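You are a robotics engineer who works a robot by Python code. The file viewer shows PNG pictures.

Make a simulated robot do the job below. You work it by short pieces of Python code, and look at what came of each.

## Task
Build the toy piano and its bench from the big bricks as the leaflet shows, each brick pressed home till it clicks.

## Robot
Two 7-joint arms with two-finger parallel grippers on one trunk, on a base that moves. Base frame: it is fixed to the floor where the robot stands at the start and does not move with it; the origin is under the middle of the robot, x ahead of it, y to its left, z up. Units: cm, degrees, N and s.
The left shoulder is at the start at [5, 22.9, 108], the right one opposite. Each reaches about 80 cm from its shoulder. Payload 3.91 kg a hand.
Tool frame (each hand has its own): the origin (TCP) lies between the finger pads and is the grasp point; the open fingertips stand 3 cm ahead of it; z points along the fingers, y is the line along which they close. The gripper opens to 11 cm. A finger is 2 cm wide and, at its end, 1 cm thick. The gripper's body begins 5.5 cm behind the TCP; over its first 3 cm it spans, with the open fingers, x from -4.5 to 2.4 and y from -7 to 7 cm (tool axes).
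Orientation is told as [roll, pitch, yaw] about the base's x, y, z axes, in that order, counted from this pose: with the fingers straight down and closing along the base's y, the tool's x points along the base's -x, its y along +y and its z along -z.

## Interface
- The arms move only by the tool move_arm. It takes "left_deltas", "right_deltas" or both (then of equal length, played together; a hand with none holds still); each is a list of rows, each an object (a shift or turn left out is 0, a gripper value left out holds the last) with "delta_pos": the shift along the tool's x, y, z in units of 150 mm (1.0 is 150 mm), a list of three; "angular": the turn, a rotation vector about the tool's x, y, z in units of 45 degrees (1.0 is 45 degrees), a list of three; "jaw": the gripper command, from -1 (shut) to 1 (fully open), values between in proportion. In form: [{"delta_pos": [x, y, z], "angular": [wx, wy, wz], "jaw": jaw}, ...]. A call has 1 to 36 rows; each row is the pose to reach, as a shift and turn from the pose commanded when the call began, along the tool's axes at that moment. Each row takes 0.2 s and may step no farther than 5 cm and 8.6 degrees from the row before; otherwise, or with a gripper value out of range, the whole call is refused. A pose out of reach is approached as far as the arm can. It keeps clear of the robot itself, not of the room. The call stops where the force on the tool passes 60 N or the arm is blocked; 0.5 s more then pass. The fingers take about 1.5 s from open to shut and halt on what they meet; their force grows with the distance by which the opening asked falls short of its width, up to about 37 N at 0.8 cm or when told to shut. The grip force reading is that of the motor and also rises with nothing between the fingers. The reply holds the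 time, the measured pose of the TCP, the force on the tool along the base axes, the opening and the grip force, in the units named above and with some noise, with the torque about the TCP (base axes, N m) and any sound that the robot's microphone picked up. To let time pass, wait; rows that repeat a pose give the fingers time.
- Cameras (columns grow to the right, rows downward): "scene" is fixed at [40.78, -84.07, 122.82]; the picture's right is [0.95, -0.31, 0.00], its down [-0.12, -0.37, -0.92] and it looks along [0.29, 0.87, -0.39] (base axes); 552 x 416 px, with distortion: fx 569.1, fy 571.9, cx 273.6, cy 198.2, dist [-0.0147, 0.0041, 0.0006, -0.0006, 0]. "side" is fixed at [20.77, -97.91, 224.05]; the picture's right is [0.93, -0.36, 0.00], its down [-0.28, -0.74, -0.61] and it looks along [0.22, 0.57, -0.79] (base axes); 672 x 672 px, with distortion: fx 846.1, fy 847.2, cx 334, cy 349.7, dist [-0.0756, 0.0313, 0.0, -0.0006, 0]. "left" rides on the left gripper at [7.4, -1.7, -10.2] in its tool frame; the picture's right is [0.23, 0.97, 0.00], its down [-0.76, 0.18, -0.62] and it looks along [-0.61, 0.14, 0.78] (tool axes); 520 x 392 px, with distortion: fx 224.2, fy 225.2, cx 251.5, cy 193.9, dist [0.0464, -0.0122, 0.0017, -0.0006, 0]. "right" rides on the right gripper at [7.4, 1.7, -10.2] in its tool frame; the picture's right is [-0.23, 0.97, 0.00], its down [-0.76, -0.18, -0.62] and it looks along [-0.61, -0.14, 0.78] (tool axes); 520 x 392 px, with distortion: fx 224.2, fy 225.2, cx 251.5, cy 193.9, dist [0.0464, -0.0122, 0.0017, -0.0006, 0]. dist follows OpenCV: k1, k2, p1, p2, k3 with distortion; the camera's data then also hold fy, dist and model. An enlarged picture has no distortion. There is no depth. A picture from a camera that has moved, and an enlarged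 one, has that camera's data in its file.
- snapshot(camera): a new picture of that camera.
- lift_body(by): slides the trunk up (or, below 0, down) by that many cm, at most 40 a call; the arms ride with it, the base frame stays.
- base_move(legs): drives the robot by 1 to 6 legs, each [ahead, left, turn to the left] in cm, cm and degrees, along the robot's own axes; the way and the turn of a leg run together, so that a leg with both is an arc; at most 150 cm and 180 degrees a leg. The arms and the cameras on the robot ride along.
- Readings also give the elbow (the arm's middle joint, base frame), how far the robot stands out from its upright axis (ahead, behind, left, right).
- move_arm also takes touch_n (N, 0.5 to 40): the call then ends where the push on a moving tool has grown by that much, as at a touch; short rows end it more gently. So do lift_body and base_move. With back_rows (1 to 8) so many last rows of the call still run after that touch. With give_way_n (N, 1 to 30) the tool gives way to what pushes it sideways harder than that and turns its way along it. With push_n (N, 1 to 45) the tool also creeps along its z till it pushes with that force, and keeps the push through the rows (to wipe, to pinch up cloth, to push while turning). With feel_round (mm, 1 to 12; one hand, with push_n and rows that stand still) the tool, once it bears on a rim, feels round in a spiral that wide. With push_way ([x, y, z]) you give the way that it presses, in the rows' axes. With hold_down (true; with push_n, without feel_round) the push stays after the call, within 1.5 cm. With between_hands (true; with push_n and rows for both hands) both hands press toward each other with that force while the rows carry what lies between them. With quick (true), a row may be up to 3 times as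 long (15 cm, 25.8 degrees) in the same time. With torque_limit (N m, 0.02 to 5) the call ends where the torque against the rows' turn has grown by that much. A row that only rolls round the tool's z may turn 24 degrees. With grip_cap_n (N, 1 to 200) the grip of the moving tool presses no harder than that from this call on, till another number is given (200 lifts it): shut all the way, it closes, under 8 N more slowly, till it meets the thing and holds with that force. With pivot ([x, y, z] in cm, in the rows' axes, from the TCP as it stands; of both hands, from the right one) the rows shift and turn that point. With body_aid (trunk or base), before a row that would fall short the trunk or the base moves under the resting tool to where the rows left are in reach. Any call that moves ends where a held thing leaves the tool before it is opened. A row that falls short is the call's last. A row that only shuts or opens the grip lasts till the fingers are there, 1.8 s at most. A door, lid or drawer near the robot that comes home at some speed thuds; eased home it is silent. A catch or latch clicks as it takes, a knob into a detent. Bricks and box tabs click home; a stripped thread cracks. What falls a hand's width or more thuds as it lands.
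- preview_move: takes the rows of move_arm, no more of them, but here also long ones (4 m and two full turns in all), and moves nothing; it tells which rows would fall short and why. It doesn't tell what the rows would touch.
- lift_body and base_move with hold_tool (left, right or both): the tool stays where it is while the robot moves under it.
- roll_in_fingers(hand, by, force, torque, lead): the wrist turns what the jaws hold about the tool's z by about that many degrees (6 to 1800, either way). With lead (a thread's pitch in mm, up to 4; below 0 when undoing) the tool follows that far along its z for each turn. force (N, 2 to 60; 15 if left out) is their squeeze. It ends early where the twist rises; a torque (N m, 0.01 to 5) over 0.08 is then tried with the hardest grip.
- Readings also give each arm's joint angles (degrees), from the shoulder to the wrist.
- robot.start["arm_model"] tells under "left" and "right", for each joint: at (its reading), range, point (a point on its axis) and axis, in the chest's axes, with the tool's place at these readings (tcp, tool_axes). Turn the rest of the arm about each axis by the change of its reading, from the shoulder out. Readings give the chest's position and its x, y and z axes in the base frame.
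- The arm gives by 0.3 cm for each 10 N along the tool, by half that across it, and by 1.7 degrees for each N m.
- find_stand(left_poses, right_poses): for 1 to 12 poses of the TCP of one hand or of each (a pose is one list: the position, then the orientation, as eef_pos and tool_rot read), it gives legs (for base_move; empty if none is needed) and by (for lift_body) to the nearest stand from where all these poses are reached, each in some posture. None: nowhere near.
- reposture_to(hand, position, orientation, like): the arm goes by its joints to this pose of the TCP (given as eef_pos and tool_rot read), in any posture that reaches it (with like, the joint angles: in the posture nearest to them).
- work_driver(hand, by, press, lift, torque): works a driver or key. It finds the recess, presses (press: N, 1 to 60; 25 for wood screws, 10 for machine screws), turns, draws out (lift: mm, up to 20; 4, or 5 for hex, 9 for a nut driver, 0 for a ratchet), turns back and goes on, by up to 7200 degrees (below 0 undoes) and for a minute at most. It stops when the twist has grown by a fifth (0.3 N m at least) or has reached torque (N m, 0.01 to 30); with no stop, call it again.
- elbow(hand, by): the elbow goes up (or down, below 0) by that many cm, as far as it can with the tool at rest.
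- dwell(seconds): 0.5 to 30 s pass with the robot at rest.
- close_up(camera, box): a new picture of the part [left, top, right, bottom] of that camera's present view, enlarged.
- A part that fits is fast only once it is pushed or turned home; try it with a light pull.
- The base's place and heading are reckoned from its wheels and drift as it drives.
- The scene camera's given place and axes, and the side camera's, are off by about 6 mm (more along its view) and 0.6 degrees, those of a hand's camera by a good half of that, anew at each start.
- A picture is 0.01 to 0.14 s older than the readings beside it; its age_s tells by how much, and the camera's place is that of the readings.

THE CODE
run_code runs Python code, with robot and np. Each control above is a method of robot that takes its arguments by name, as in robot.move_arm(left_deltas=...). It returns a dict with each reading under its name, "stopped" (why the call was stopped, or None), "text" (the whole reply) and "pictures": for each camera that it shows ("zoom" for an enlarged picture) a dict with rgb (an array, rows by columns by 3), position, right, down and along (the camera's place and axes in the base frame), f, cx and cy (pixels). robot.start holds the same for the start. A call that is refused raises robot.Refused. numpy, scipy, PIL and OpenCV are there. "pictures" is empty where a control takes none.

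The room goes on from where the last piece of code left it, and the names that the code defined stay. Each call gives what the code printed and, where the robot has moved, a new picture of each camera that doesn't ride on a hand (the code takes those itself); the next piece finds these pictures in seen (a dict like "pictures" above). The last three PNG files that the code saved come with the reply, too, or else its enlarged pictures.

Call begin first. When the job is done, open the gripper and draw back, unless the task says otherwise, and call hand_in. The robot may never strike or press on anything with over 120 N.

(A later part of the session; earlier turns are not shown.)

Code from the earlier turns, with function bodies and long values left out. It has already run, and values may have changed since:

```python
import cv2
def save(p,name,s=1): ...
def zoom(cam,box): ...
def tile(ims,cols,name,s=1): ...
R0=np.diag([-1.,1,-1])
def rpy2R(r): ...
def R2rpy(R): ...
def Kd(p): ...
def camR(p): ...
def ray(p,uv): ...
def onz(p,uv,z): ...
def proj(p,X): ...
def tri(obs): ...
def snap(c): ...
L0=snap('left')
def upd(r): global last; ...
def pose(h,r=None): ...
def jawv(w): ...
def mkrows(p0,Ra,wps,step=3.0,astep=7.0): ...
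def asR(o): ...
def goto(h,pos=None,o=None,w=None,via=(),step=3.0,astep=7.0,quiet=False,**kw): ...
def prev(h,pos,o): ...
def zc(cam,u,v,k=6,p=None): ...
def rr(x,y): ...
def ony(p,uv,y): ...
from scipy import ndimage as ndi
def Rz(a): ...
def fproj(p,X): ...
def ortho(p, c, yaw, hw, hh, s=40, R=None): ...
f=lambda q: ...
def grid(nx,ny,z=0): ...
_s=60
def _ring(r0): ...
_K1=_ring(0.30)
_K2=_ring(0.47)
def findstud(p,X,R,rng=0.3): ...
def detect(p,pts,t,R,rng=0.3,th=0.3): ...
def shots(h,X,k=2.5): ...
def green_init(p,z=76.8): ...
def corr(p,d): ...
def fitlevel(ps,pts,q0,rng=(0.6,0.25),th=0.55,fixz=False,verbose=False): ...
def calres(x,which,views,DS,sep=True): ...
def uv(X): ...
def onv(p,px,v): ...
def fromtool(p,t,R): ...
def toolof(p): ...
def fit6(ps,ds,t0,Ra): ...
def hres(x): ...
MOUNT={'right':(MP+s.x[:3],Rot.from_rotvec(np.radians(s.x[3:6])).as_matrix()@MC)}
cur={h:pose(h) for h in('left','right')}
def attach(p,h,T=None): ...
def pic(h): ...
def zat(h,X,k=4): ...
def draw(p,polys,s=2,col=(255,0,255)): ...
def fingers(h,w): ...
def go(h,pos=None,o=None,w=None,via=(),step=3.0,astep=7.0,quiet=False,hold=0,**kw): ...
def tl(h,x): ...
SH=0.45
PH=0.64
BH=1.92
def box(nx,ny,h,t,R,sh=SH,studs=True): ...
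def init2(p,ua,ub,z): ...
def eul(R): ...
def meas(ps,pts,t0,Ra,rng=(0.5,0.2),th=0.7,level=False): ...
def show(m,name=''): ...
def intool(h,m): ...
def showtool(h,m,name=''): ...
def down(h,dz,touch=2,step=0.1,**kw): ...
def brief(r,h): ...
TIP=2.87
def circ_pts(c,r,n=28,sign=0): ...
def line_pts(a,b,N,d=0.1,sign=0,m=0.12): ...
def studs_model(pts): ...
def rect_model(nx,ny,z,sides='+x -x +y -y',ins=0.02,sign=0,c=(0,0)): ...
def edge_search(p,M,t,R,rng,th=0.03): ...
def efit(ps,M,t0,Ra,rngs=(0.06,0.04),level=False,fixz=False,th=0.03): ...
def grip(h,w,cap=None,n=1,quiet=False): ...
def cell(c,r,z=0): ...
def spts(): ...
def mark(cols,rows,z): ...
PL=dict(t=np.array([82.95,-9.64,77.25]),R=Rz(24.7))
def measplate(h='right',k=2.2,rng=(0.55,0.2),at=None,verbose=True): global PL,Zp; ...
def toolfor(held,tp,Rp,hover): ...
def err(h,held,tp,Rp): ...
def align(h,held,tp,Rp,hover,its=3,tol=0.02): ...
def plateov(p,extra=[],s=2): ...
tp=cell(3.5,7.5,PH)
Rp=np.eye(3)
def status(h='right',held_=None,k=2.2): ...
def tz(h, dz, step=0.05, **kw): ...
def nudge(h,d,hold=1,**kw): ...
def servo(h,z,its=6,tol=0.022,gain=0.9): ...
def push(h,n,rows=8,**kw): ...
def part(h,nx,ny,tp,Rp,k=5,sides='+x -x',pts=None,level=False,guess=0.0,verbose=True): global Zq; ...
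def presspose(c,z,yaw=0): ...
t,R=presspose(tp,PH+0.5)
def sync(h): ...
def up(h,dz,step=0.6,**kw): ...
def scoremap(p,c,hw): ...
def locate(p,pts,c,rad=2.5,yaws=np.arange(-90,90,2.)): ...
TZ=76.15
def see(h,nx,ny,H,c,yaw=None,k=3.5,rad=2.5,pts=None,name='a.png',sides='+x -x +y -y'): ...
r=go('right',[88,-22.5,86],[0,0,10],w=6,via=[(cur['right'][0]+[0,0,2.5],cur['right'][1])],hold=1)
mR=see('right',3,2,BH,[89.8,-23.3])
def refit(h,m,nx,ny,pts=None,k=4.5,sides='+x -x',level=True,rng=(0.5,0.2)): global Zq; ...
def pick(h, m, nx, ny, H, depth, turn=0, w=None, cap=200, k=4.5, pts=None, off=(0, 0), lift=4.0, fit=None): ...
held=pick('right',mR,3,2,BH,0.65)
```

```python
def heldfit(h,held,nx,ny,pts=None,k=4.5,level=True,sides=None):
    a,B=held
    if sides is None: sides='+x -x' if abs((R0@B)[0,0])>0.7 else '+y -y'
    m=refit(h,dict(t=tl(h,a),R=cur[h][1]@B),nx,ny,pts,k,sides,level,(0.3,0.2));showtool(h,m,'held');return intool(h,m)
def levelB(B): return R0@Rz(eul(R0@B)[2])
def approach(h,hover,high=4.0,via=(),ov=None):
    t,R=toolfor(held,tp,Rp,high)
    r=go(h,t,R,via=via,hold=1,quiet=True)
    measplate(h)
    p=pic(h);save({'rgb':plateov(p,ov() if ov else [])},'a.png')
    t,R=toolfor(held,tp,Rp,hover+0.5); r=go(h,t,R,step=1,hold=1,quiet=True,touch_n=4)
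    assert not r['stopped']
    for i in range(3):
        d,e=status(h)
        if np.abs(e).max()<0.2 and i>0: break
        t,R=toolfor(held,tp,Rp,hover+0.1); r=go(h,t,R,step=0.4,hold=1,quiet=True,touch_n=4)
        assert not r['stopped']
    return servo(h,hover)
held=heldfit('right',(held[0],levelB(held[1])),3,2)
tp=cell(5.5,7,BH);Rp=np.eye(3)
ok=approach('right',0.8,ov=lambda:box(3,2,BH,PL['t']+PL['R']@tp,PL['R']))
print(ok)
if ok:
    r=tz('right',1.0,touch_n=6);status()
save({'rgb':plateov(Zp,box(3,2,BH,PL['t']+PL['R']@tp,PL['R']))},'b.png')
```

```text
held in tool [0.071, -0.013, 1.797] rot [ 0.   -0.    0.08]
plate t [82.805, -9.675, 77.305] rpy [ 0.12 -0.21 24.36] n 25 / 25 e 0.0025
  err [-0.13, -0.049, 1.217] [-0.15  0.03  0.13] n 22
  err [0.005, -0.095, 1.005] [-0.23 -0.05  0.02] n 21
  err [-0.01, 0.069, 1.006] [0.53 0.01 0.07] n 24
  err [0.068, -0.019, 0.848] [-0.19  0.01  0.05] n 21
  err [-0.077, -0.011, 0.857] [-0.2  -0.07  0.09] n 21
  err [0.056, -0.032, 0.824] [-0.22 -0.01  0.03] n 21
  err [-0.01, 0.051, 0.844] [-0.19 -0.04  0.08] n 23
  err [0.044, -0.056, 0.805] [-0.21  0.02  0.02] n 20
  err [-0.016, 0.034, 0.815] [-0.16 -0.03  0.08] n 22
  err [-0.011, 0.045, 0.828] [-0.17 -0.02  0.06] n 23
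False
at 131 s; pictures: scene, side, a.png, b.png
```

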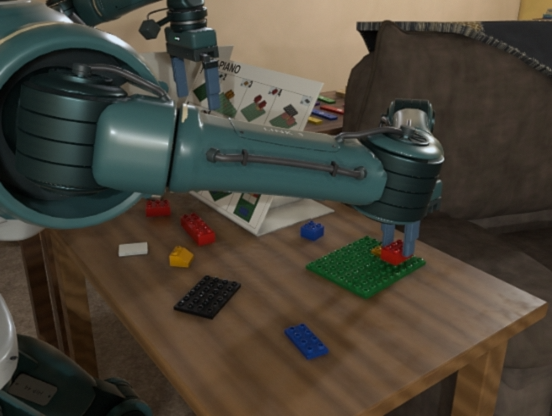

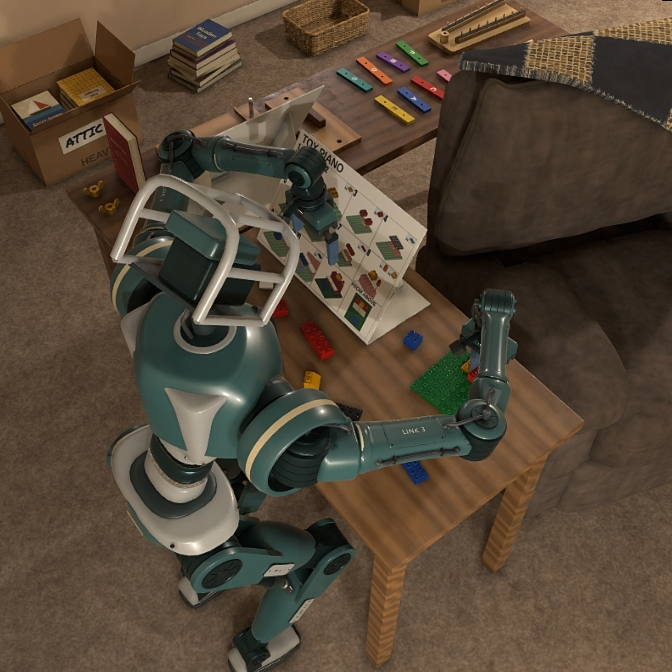

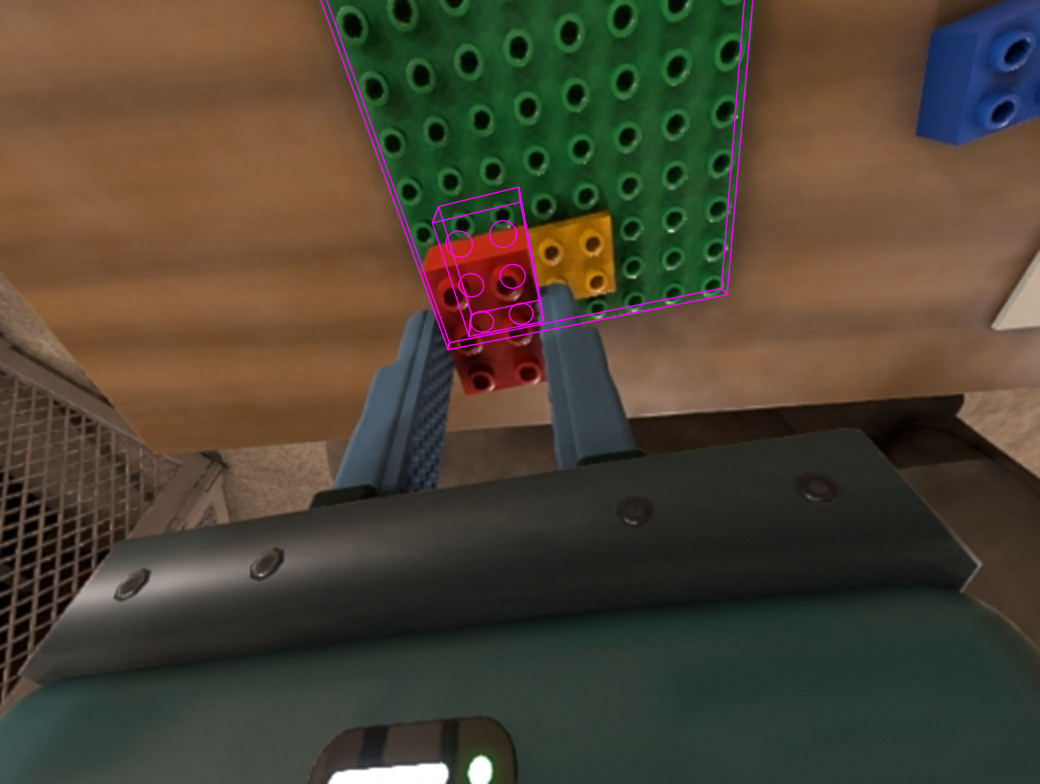

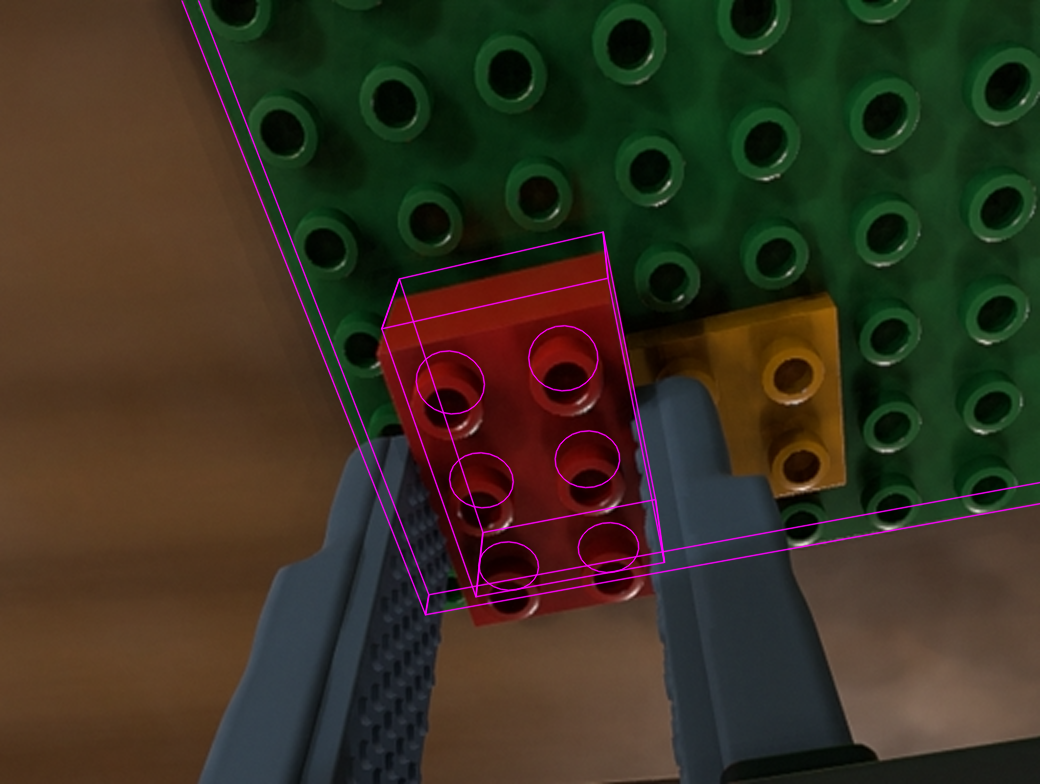

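```python
OFF=np.array([-0.25,0.15,0.7])
def settle(h,t,R,off=None,rise=0.45):
    off=OFF if off is None else np.array(off)
    P_=PL['R']
    Rd=Rz(1.0)@R
    return go(h,t,R,via=[(cur[h][0]+P_@[0,0,rise],cur[h][1]),(t+P_@off,Rd),(t+P_@off,Rd),(t+P_@[0,0,rise],R),(t+P_@[0,0,rise],R)],step=0.25,hold=1,quiet=True,touch_n=4)
def servo(h,z,its=5,tol=0.02,bias=(0,0),off=None):
    d,e=status(h)
    for i in range(its):
        t,R=cur[h]
        if np.abs(e).max()>0.2 and i<its-2:
            t,R=toolfor(held,tp+[bias[0],bias[1],0],Rp,z)
        else: t=t+PL['R']@[bias[0]-d[0],bias[1]-d[1],z-d[2]]
        r=settle(h,t,R,off); d,e=status(h)
        if r['stopped']: return False
        if np.hypot(*(d[:2]-bias))<tol and abs(z-d[2])<0.12 and np.abs(e).max()<0.35: return True
    return np.hypot(*(d[:2]-bias))<1.6*tol
ok=servo('right',0.8);print(ok)
if ok:
    r=tz('right',1.0,touch_n=6);status()
save({'rgb':plateov(Zp,box(3,2,BH,PL['t']+PL['R']@tp,PL['R']))},'b.png')
```

```text
err [-0.011, 0.045, 0.829] [-0.17 -0.02  0.06] n 23
  err [-0.041, -0.023, 0.845] [-0.16 -0.04 -0.15] n 21
  err [-0.028, -0.041, 0.748] [-0.16 -0.09 -0.12] n 21
  err [0.045, 0.029, 0.823] [-0.1  -0.12 -0.06] n 22
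  err [-0.004, 0.006, 0.787] [-0.05 -0.13 -0.02] n 22
True
t=144.3 right pos=[ 87.86 -10.78  81.26] rot=[ 0.  -0.2 24.4] F=[0.  0.2 0.1] T=[0.   0.01 0.01] w=3.02 gf=36.9 stop=stopped in row 18 (right hand): the force on the tool changed by as much as was asked; the commanded pose now  
  err [0.027, 0.017, 0.303] [-0.1  -0.18  0.09] n 21
at 144 s; pictures: scene, side, b.png
```

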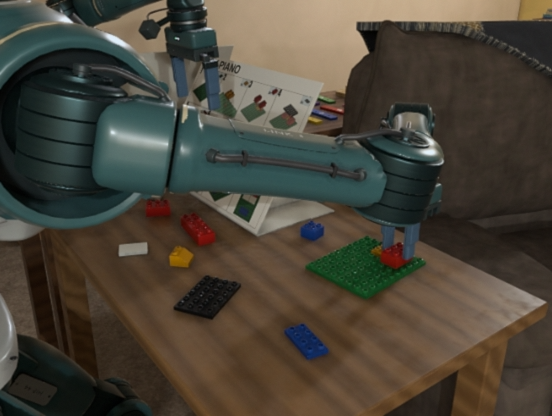

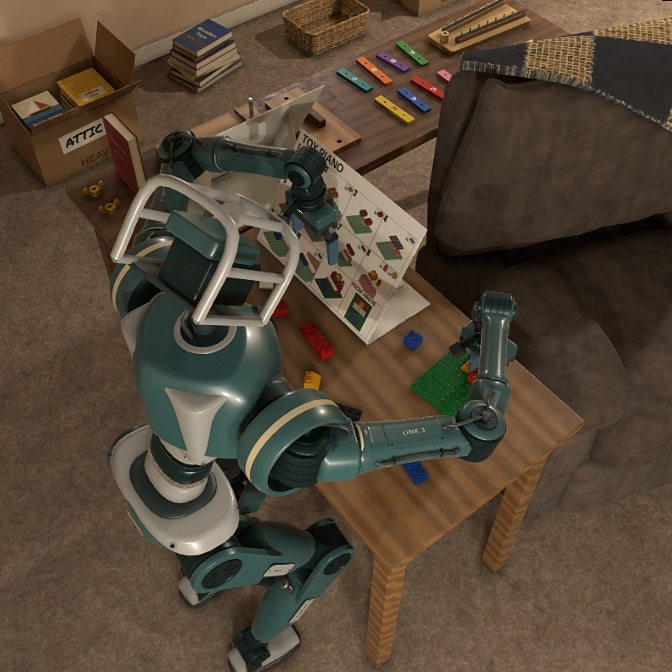

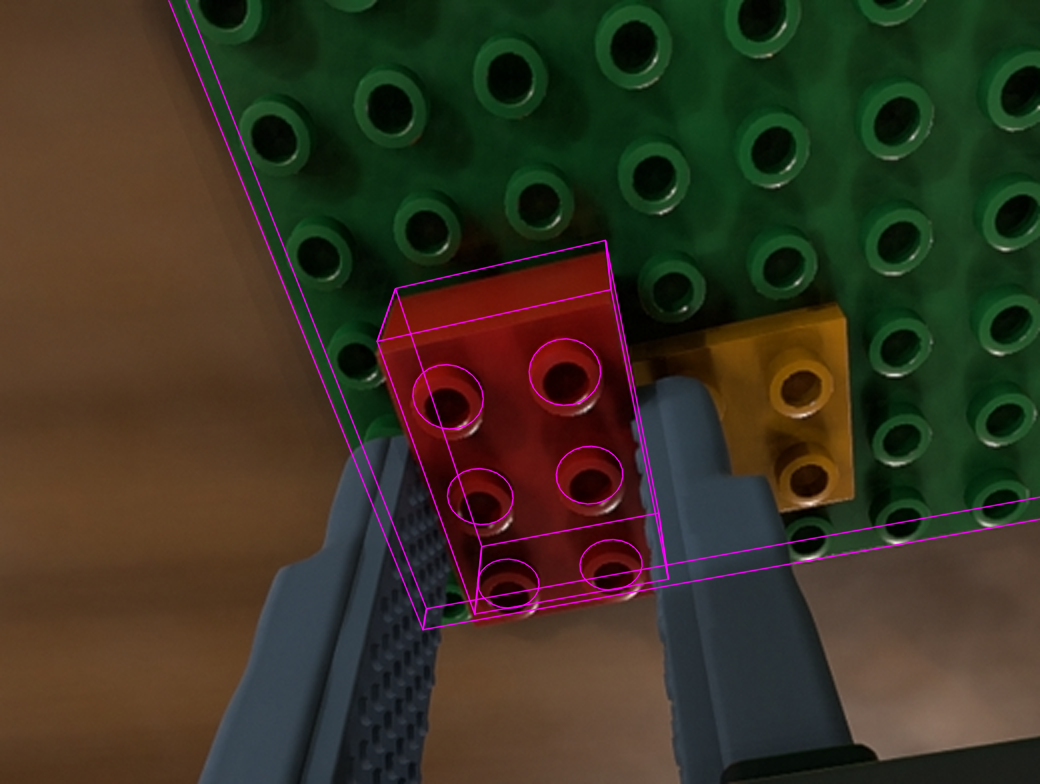

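```python
r=push('right',32,14)
status()
hh=heldfit('right',held,3,2)
status(held_=hh)
save({'rgb':plateov(Zp,box(3,2,BH,PL['t']+PL['R']@tp,PL['R']))},'b.png')
```

```text
t=147.3 right pos=[ 87.97 -10.91  80.88] rot=[ 0.  -0.4 24.4] F=[-4.84 -5.54 26.91] T=[-0.2   0.19 -0.01] w=3.02 gf=36.9 stop= {'heard': 'click'}
  err [0.032, 0.023, -0.026] [-0.33 -0.52  0.02] n 18
held in tool [0.025, -0.027, 1.853] rot [ 0.  -0.   0.2]
  err [0.08, 0.006, -0.087] [-0.26 -0.48  0.14] n 19
at 147 s; pictures: scene, side, b.png
```

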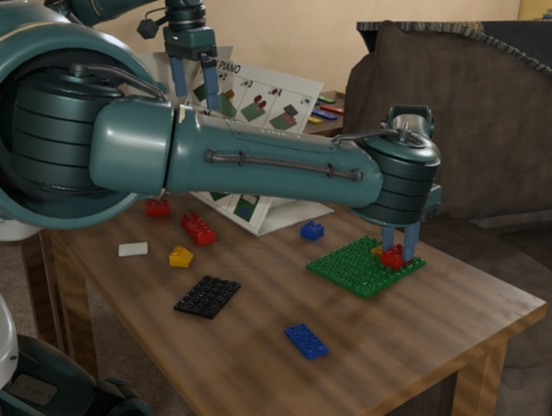

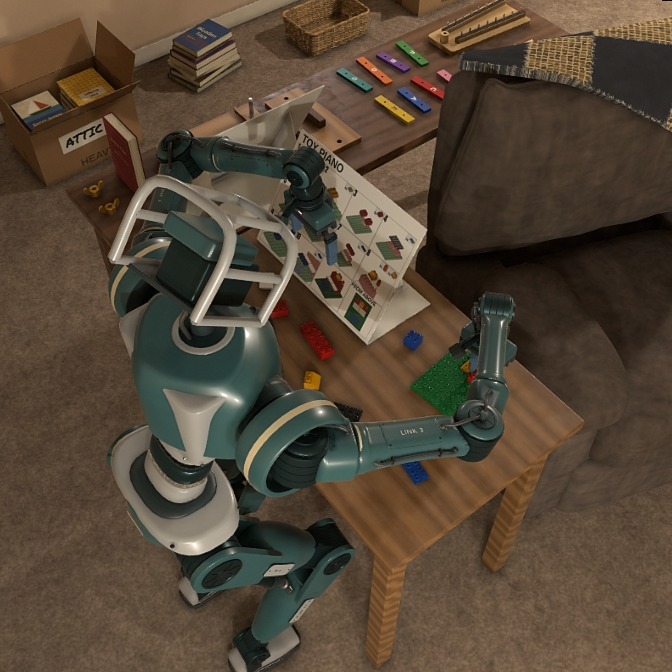

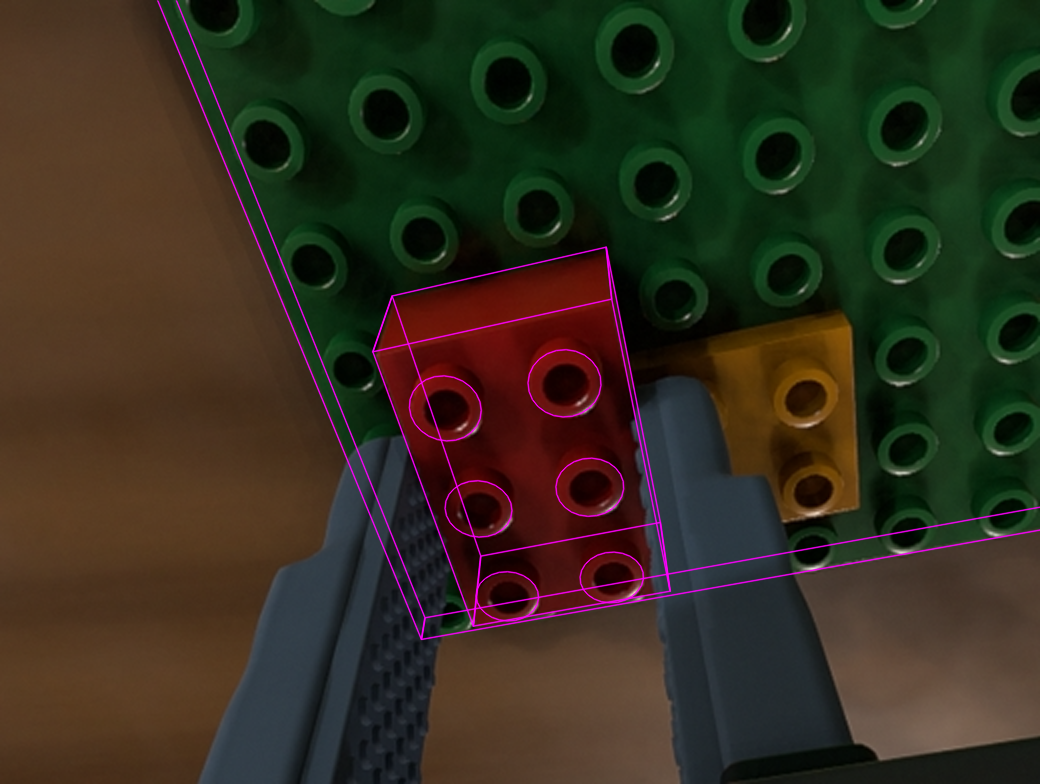

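```python
def unload(h):
    for i in range(5):
        r=upd(robot.dwell(seconds=0.5));F=r[h+'_mean force'][2]
        if F<2.0: break
        dz=max(0.08,F*0.028)
        r=upd(robot.move_arm(**{h+'_deltas':[{'delta_pos':[0,0,-dz/15*k/3]} for k in (1,2,3)]}))
        if 'heard' in r: brief(r,h)
    print('  unloaded F',r.get(h+'_mean force'),'after',i);sync(h)
def release(h,w,dz=3.5):
    unload(h);grip(h,w,n=1,quiet=True);up(h,dz)
release('right',4.4)
mark([5,6],[6,7,8],BH)
measplate();m,d,e=part('right',3,2,tp,Rp,k=4.5)
save({'rgb':draw(Zq,box(3,2,BH,PL['t']+PL['R']@tp,PL['R']),2)},'b.png')
# radii check with the plate pose
for nm,M in [('hole',np.concatenate([circ_pts(g,0.30,sign=1) for g in spts()])),('outer',np.concatenate([circ_pts(g,0.468) for g in spts()]))]:
    a=edge_search(Zq,M,PL['t'],PL['R'],0.05);res=((a[1]-fproj(Zq,a[0]@PL['R'].T+PL['t']))*a[2]).sum(1)/a[3];print(nm,np.median(res),len(res))
tw=PL['t']+PL['R']@tp
for sd in ['+x','-x','+y','-y']:
    a=edge_search(Zq,rect_model(3,2,-SH,sd),tw,PL['R'],0.07);res=((a[1]-fproj(Zq,a[0]@PL['R'].T+tw))*a[2]).sum(1)/a[3];print(sd,np.median(res),len(res))
sync('left');print(cur['left'][0])
r=go('left',[52,22,90],[0,0,10],via=[([52,20,101],[0,0,16])],hold=1)
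p=pic('left');save(p,'a.png',2)
```

```text
unloaded F None after 4
plate t [83.055, -9.698, 77.284] rpy [-0.08  0.12 24.43] n 31 / 31 e 0.0045
  part off [0.099, -0.009, -0.173] [-0.07 -1.28  0.09] 293 / 383
hole -0.00800827251873062 485
outer -0.0055417786078486055 460
+x 0.033360635025123944 30
-x -0.05692105141926099 30
+y 0.0409018410829014 46
-y 2.614639608750612e-05 46
[ 60.95  18.24 101.9 ]
t=158.0 left pos=[52.24 21.96 89.89] rot=[-0.1  0.3  9.9] F=[ 0.1 -0.2 -0.3] T=[-0.02  0.01  0.  ] w=10.99 gf=0.0 stop=
at 158 s; pictures: scene, side, b.png, a.png
```

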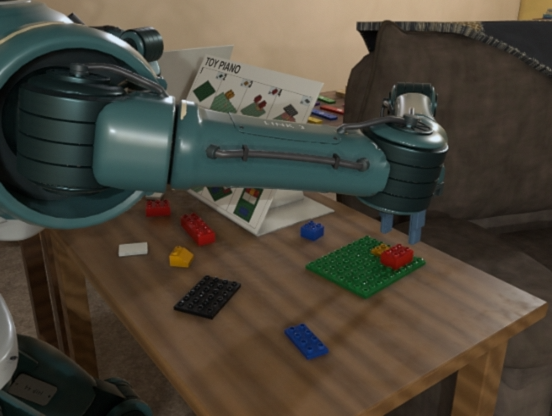

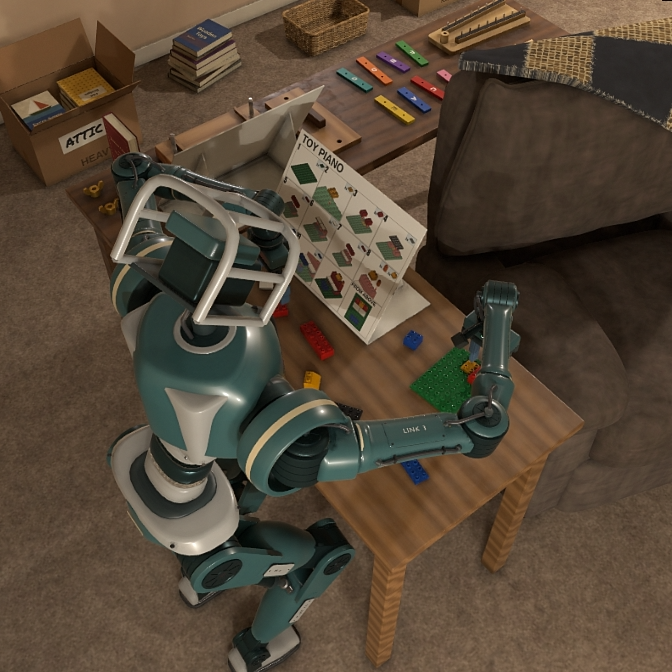

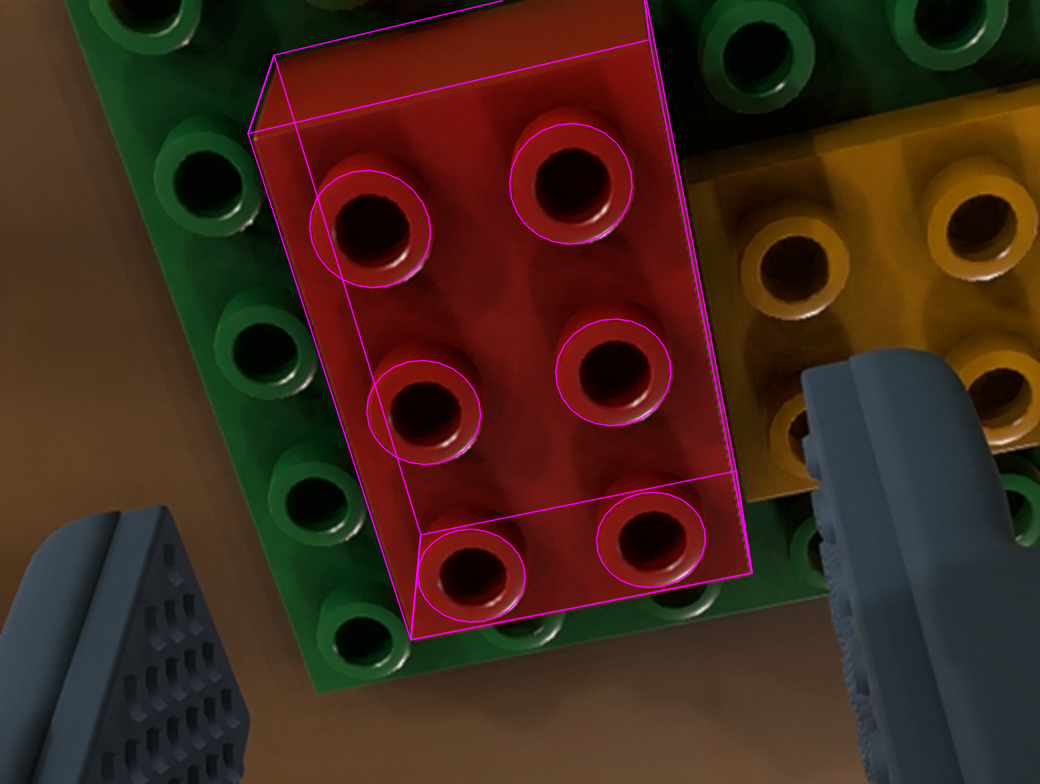

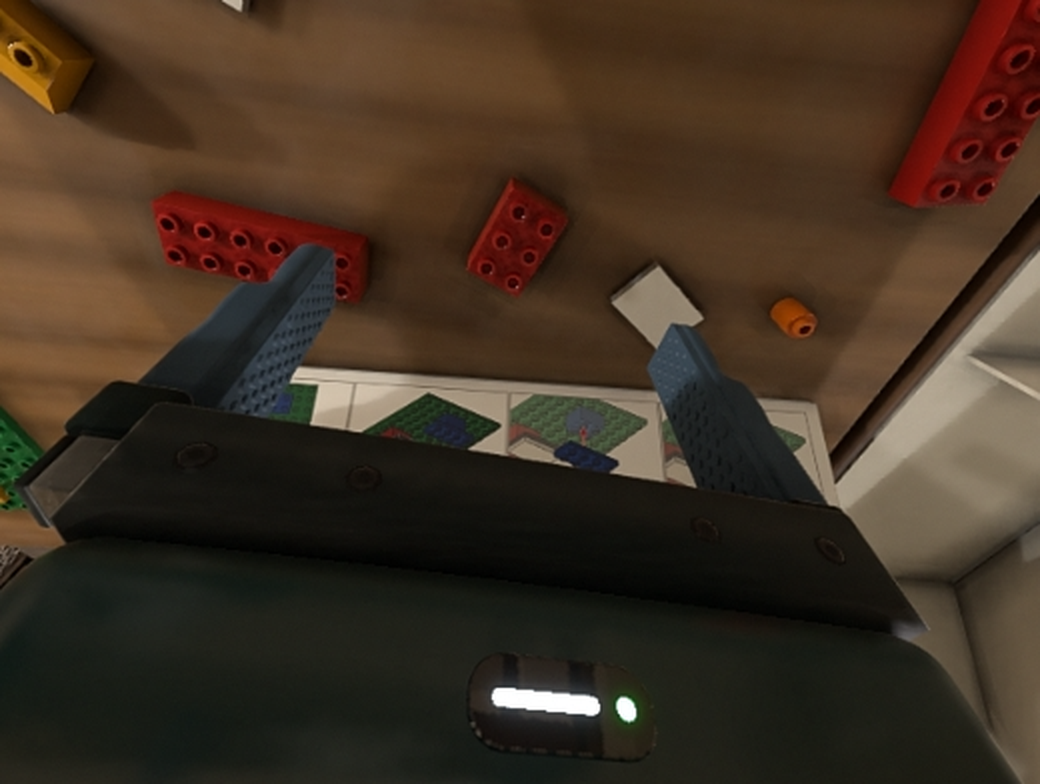

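```python
def studs_model(pts): return np.concatenate([circ_pts(g,0.292,sign=1) for g in pts]+[circ_pts(g,0.463,sign=0) for g in pts])
mL=see('left',3,2,BH,[53.5,24],name='b.png')
obsL=[]
for yw,dz in [(10,84.5),(-35,85),(-80,85),(55,85)]:
    r=go('left',[mL['t'][0]-1,mL['t'][1],dz],[0,0,yw],w=8,hold=2,quiet=True)
    raw=zc('left',*fproj(attach(L0,'left'),mL['t']),k=4.5);z=attach(raw,'left')
    m=meas([z],grid(3,2),mL['t'],mL['R'],rng=(0.7,0.25),th=0.45,level=True)
    m=efit([z],studs_model(grid(3,2)),m['t'],m['R'],level=True);show(m)
    obsL.append((intool('left',m)[0],cur['left'],pose('left')))
A=[];b=[]
for a,(t,R),(t2,R2) in obsL:
    A.append(np.c_[R[:2,:2],-np.eye(2)]);b.append(-((t+t2)/2+R@a)[:2])
x=np.linalg.lstsq(np.concatenate(A),np.concatenate(b),rcond=None)[0];print(x,np.concatenate(A)@x-np.concatenate(b))
MOUNT['left']=(MOUNT['left'][0]+[x[0],x[1],0],MOUNT['left'][1])
r=go('left',None,[0,0,0],w=3.2,hold=3)
z1=zat('left',tl('left',[0,0,2.3]),k=4)
save({'rgb':draw(z1,fingers('left',r['left_gripper_width']))},'a.png')
```

```text
score 1.07 seen t [52.748, 23.038, 78.192] rpy [ 0.    0.   -6.94] n 359 / 482 e 0.0057
 t [52.917, 22.969, 78.149] rpy [ 0.    0.   -6.99] n 282 / 319 e 0.0024
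 t [52.885, 23.029, 78.072] rpy [ 0.   0.  -6.9] n 304 / 332 e 0.0035
 t [53.018, 22.962, 78.047] rpy [ 0.    0.   -6.99] n 317 / 335 e 0.0032
 t [52.806, 22.9, 78.097] rpy [ 0.    0.   -6.96] n 275 / 316 e 0.0033
[-0.06 -0.1  53.   22.89] [ 0.03  0.02 -0.02  0.02 -0.   -0.02 -0.   -0.02]
t=169.4 left pos=[51.92 23.17 84.97] rot=[ 0.2 -0.3  0. ] F=[0.09 0.62 0.11] T=[-0.02  0.    0.01] w=3.25 gf=0.0 stop=
at 169 s; pictures: scene, side, b.png, a.png
```

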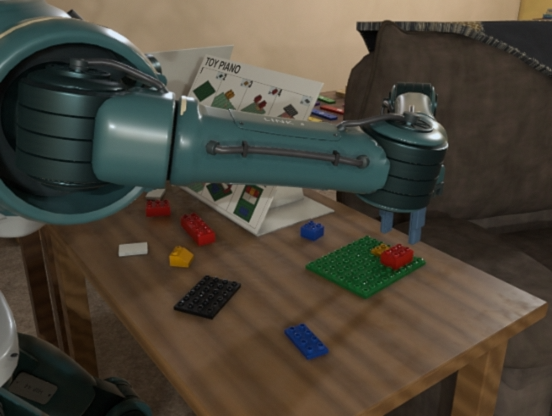

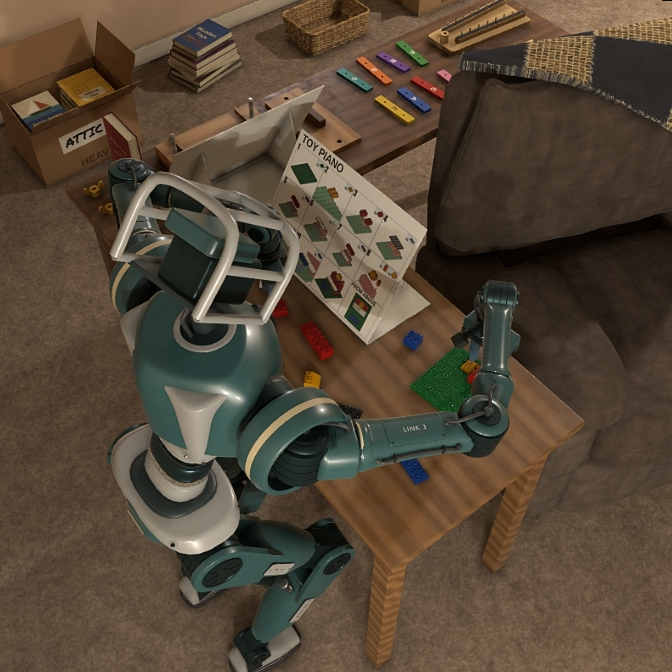

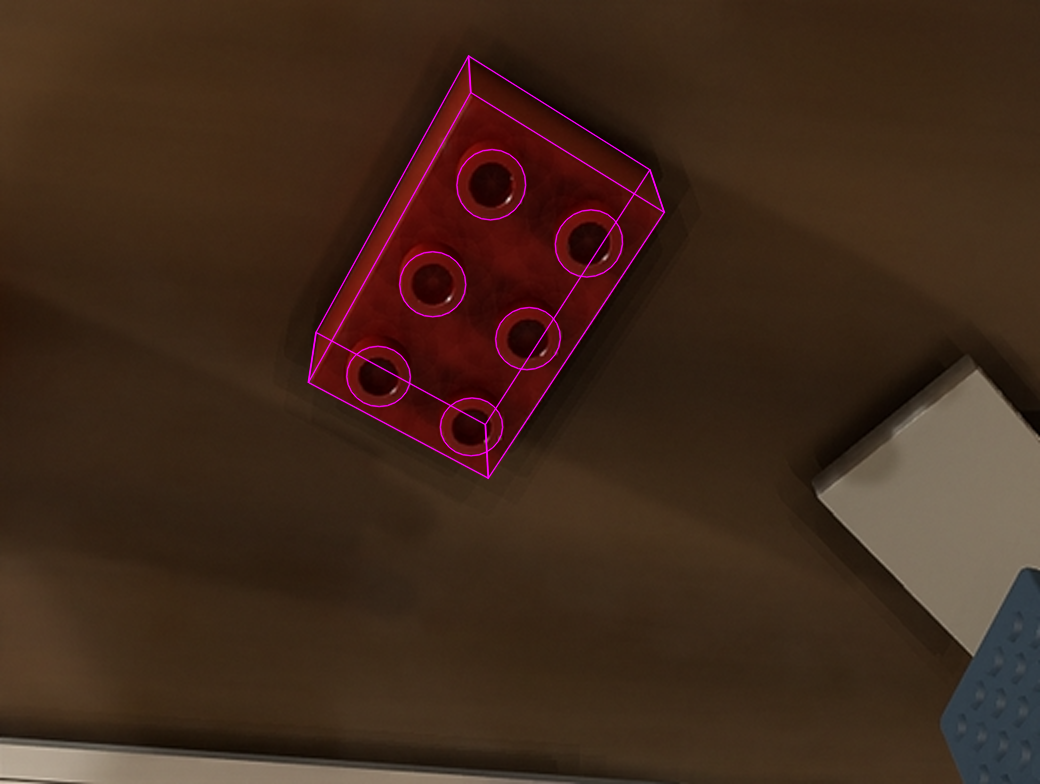

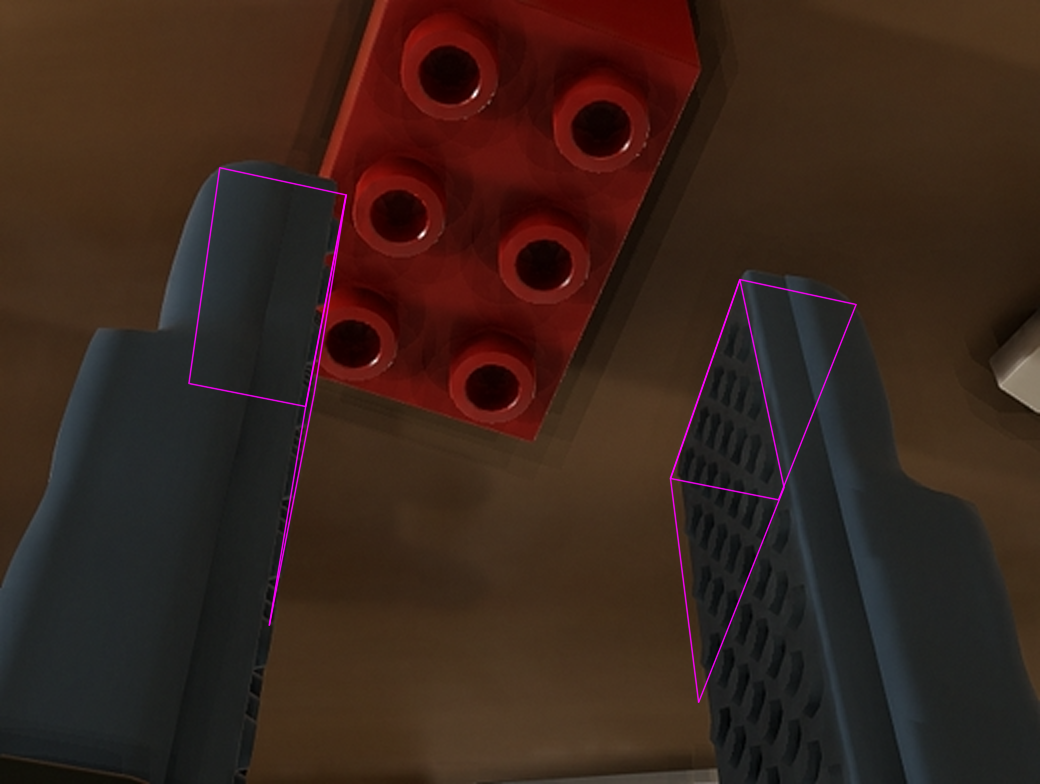

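```python
MOUNT['left']=(MOUNT['left'][0]+[0,0,-0.42],MOUNT['left'][1])
def refit(h,m,nx,ny,pts=None,k=4.5,sides=None,level=True,rng=(0.5,0.2)):
    global Zq
    pts=grid(nx,ny) if pts is None else pts
    Zq=zat(h,m['t'],k)
    m2=meas([Zq],pts,m['t'],m['R'],rng=rng,th=0.45,level=True) or m
    M=studs_model(pts)
    if sides and len(pts)<4: M=np.r_[M,rect_model(nx,ny,-SH+0.03,sides,ins=0.03)]
    return efit([Zq],M,m2['t'],m2['R'],rngs=(0.08,0.05,0.04),level=level)
mL=dict(t=np.array([53,22.9,78.52]),R=Rz(-7))
hl=pick('left',mL,3,2,BH,1.0,w=5.2,cap=20,lift=6)
def putdown(h,xy,yaw,zc_,w,carry=None,via=()):
    # zc_: expected TCP height when the part rests on the table
    carry=carry or cur[h][0][2]
    r=go(h,[xy[0],xy[1],carry],[0,0,yaw],via=via,quiet=True)
    r=go(h,[xy[0],xy[1],zc_+0.7],step=1.5,quiet=True,hold=1)
    r=go(h,[xy[0],xy[1],zc_-0.6],step=0.1,touch_n=2.5,quiet=True)
    assert r['stopped']
    grip(h,w,n=1,quiet=True);up(h,7,step=1.5)
def restz(hl,H): return TZ+H+SH+hl[0][2]
putdown('left',[66,-2],10,restz(hl,BH),5.5)
r=go('left',[50,24,90],[0,0,0],hold=1)
```

```text
pre in tool [-0.001, -0.023, 3.68] rot [0.   0.   0.14]
at in tool [-0.007, -0.048, 1.457] rot [-0.    0.   -0.38]
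t=174.8 left pos=[53.12 22.89 79.85] rot=[ 0.1 -0.1 -6.7] F=[ 0.12 -0.12  0.04] T=[ 0.   -0.03 -0.03] w=3.07 gf=18.0 stop= 
held in tool [0.019, -0.008, 1.417] rot [ 0.04  0.32 -0.03]
good 289 325 w 3.07
t=182.7 left pos=[66.27 -1.98 79.92] rot=[-0.2  0.1 10. ] F=[-0.2 -0.6 -0.5] T=[ 0.02 -0.02  0.  ] w=3.07 gf=17.8 stop=stopped in row 10 (left hand): the force on the tool changed by as much as was asked; the commanded pose now l 
t=187.5 left pos=[49.92 24.12 90.18] rot=[ 0.  -0.2  0.2] F=[-0.1  0.4  0.2] T=[-0.01 -0.03  0.01] w=5.49 gf=0.0 stop=
at 188 s; pictures: scene, side, a.png
```

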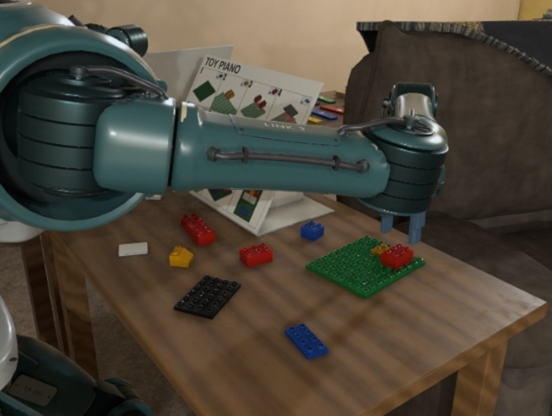

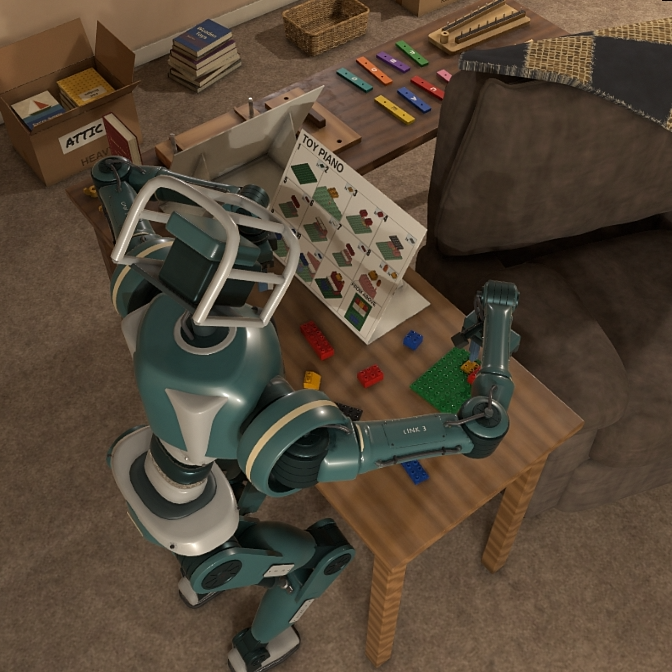

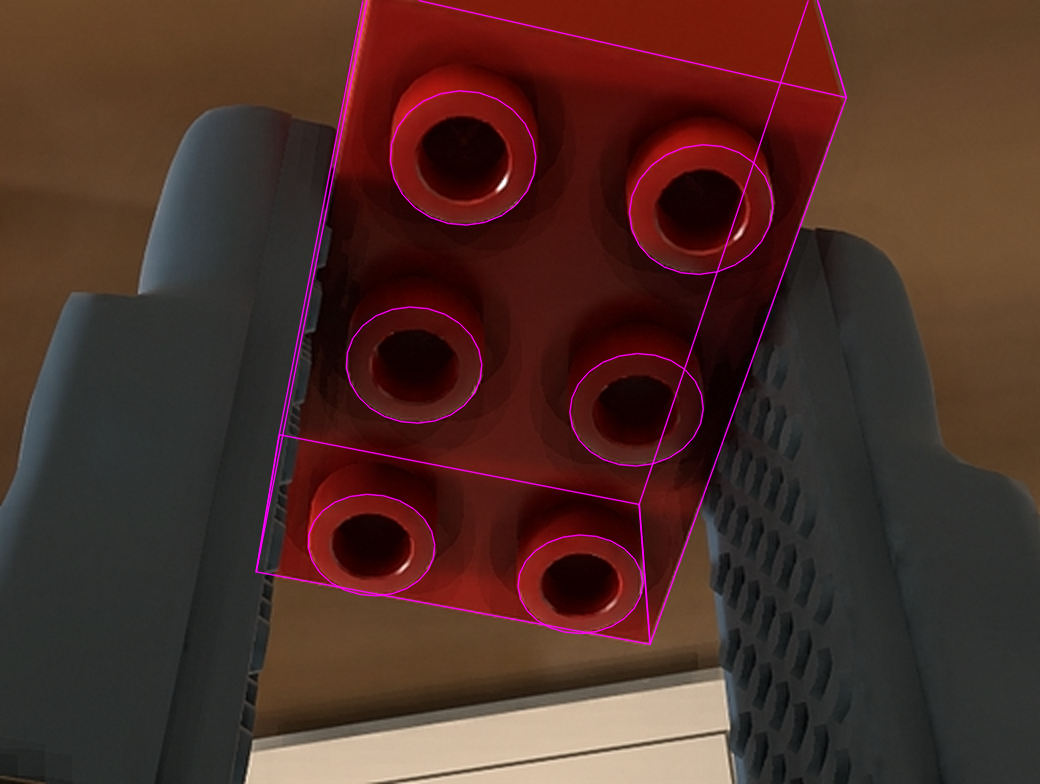

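```python
def approach(h,hover,high=4.0,via=(),ov=None,off=None,bias=(0,0)):
    t,R=toolfor(held,tp,Rp,high)
    r=go(h,t,R,via=via,hold=1,quiet=True)
    measplate(h)
    p=pic(h);save({'rgb':plateov(p,ov() if ov else [])},'a.png')
    t,R=toolfor(held,tp,Rp,hover+0.6); r=go(h,t,R,step=1,hold=1,quiet=True,touch_n=4)
    assert not r['stopped']
    return servo(h,hover,off=off,bias=bias,its=6)
r=go('right',[64.5,-2.2,86],[0,0,10],w=6,via=[(cur['right'][0]+[0,0,2],cur['right'][1])],hold=1)
mR=see('right',3,2,BH,[66.2,-2],yaw=10,name=None)
held=pick('right',mR,3,2,BH,0.65,lift=5)
held=heldfit('right',(held[0],levelB(held[1])),3,2)
tp=cell(1.5,7,BH);Rp=np.eye(3)
ov=lambda:box(3,2,BH,PL['t']+PL['R']@tp,PL['R']@Rp)
ok=approach('right',0.8,ov=ov,high=4.5,bias=(0.01,0.005));print(ok)
if ok:
    r=tz('right',1.0,touch_n=6);status()
save({'rgb':plateov(Zp,ov())},'b.png')
```

```text
t=190.0 right pos=[64.41 -2.28 86.11] rot=[-0.1 -0.1  9.8] F=[ 0.3 -0.9 -0.1] T=[ 0.01  0.01 -0.03] w=6.05 gf=0.0 stop= 
score 1.15 seen t [66.174, -1.936, 78.391] rpy [0.   0.   9.98] n 315 / 472 e 0.0072
pre in tool [-0.006, -0.105, 3.602] rot [ 0.   -0.   -0.02]
at in tool [0.014, 0.023, 1.718] rot [ 0. -0.  0.]
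t=194.3 right pos=[66.28 -2.03 80.21] rot=[-0.1 -0.1  9.9] F=[-0.13 -0.08  0.12] T=[-0.02 -0.01  0.  ] w=3.03 gf=37.2 stop= 
held in tool [0.011, -0.015, 1.714] rot [ 0.25 -0.11  0.28]
good 294 328 w 3.03
held in tool [0.017, -0.013, 1.705] rot [ 0.  -0.   0.2]
plate t [83.103, -9.517, 77.161] rpy [-0.22  0.15 24.24] n 26 / 26 e 0.0046
  err [0.079, 0.062, 1.22] [-0.05  0.   -0.32] n 20
  err [0.075, 0.085, 0.879] [-0.08  0.01 -0.03] n 20
  err [0.004, -0.053, 0.737] [-0.13  0.05 -0.06] n 20
  err [0.026, 0.058, 0.797] [-0.06  0.06  0.03] n 20
  err [-0.064, -0.068, 0.686] [-0.07  0.01  0.07] n 20
  err [0.092, 0.001, 0.976] [ 0.   -0.07  0.11] n 20
  err [0.003, 0.021, 0.748] [ 0.   -0.07  0.06] n 20
True
t=217.5 right pos=[85.24 -5.01 81.14] rot=[-0.1  0.  24.4] F=[ 0.3 -0.2  0.9] T=[-0.02 -0.02  0.  ] w=3.03 gf=37.2 stop=stopped in row 14 (right hand): the force on the tool changed by as much as was asked; the commanded pose now  
  err [0.024, -0.0, 0.333] [-0.05 -0.1   0.02] n 20
at 218 s; pictures: scene, side, a.png, b.png
```

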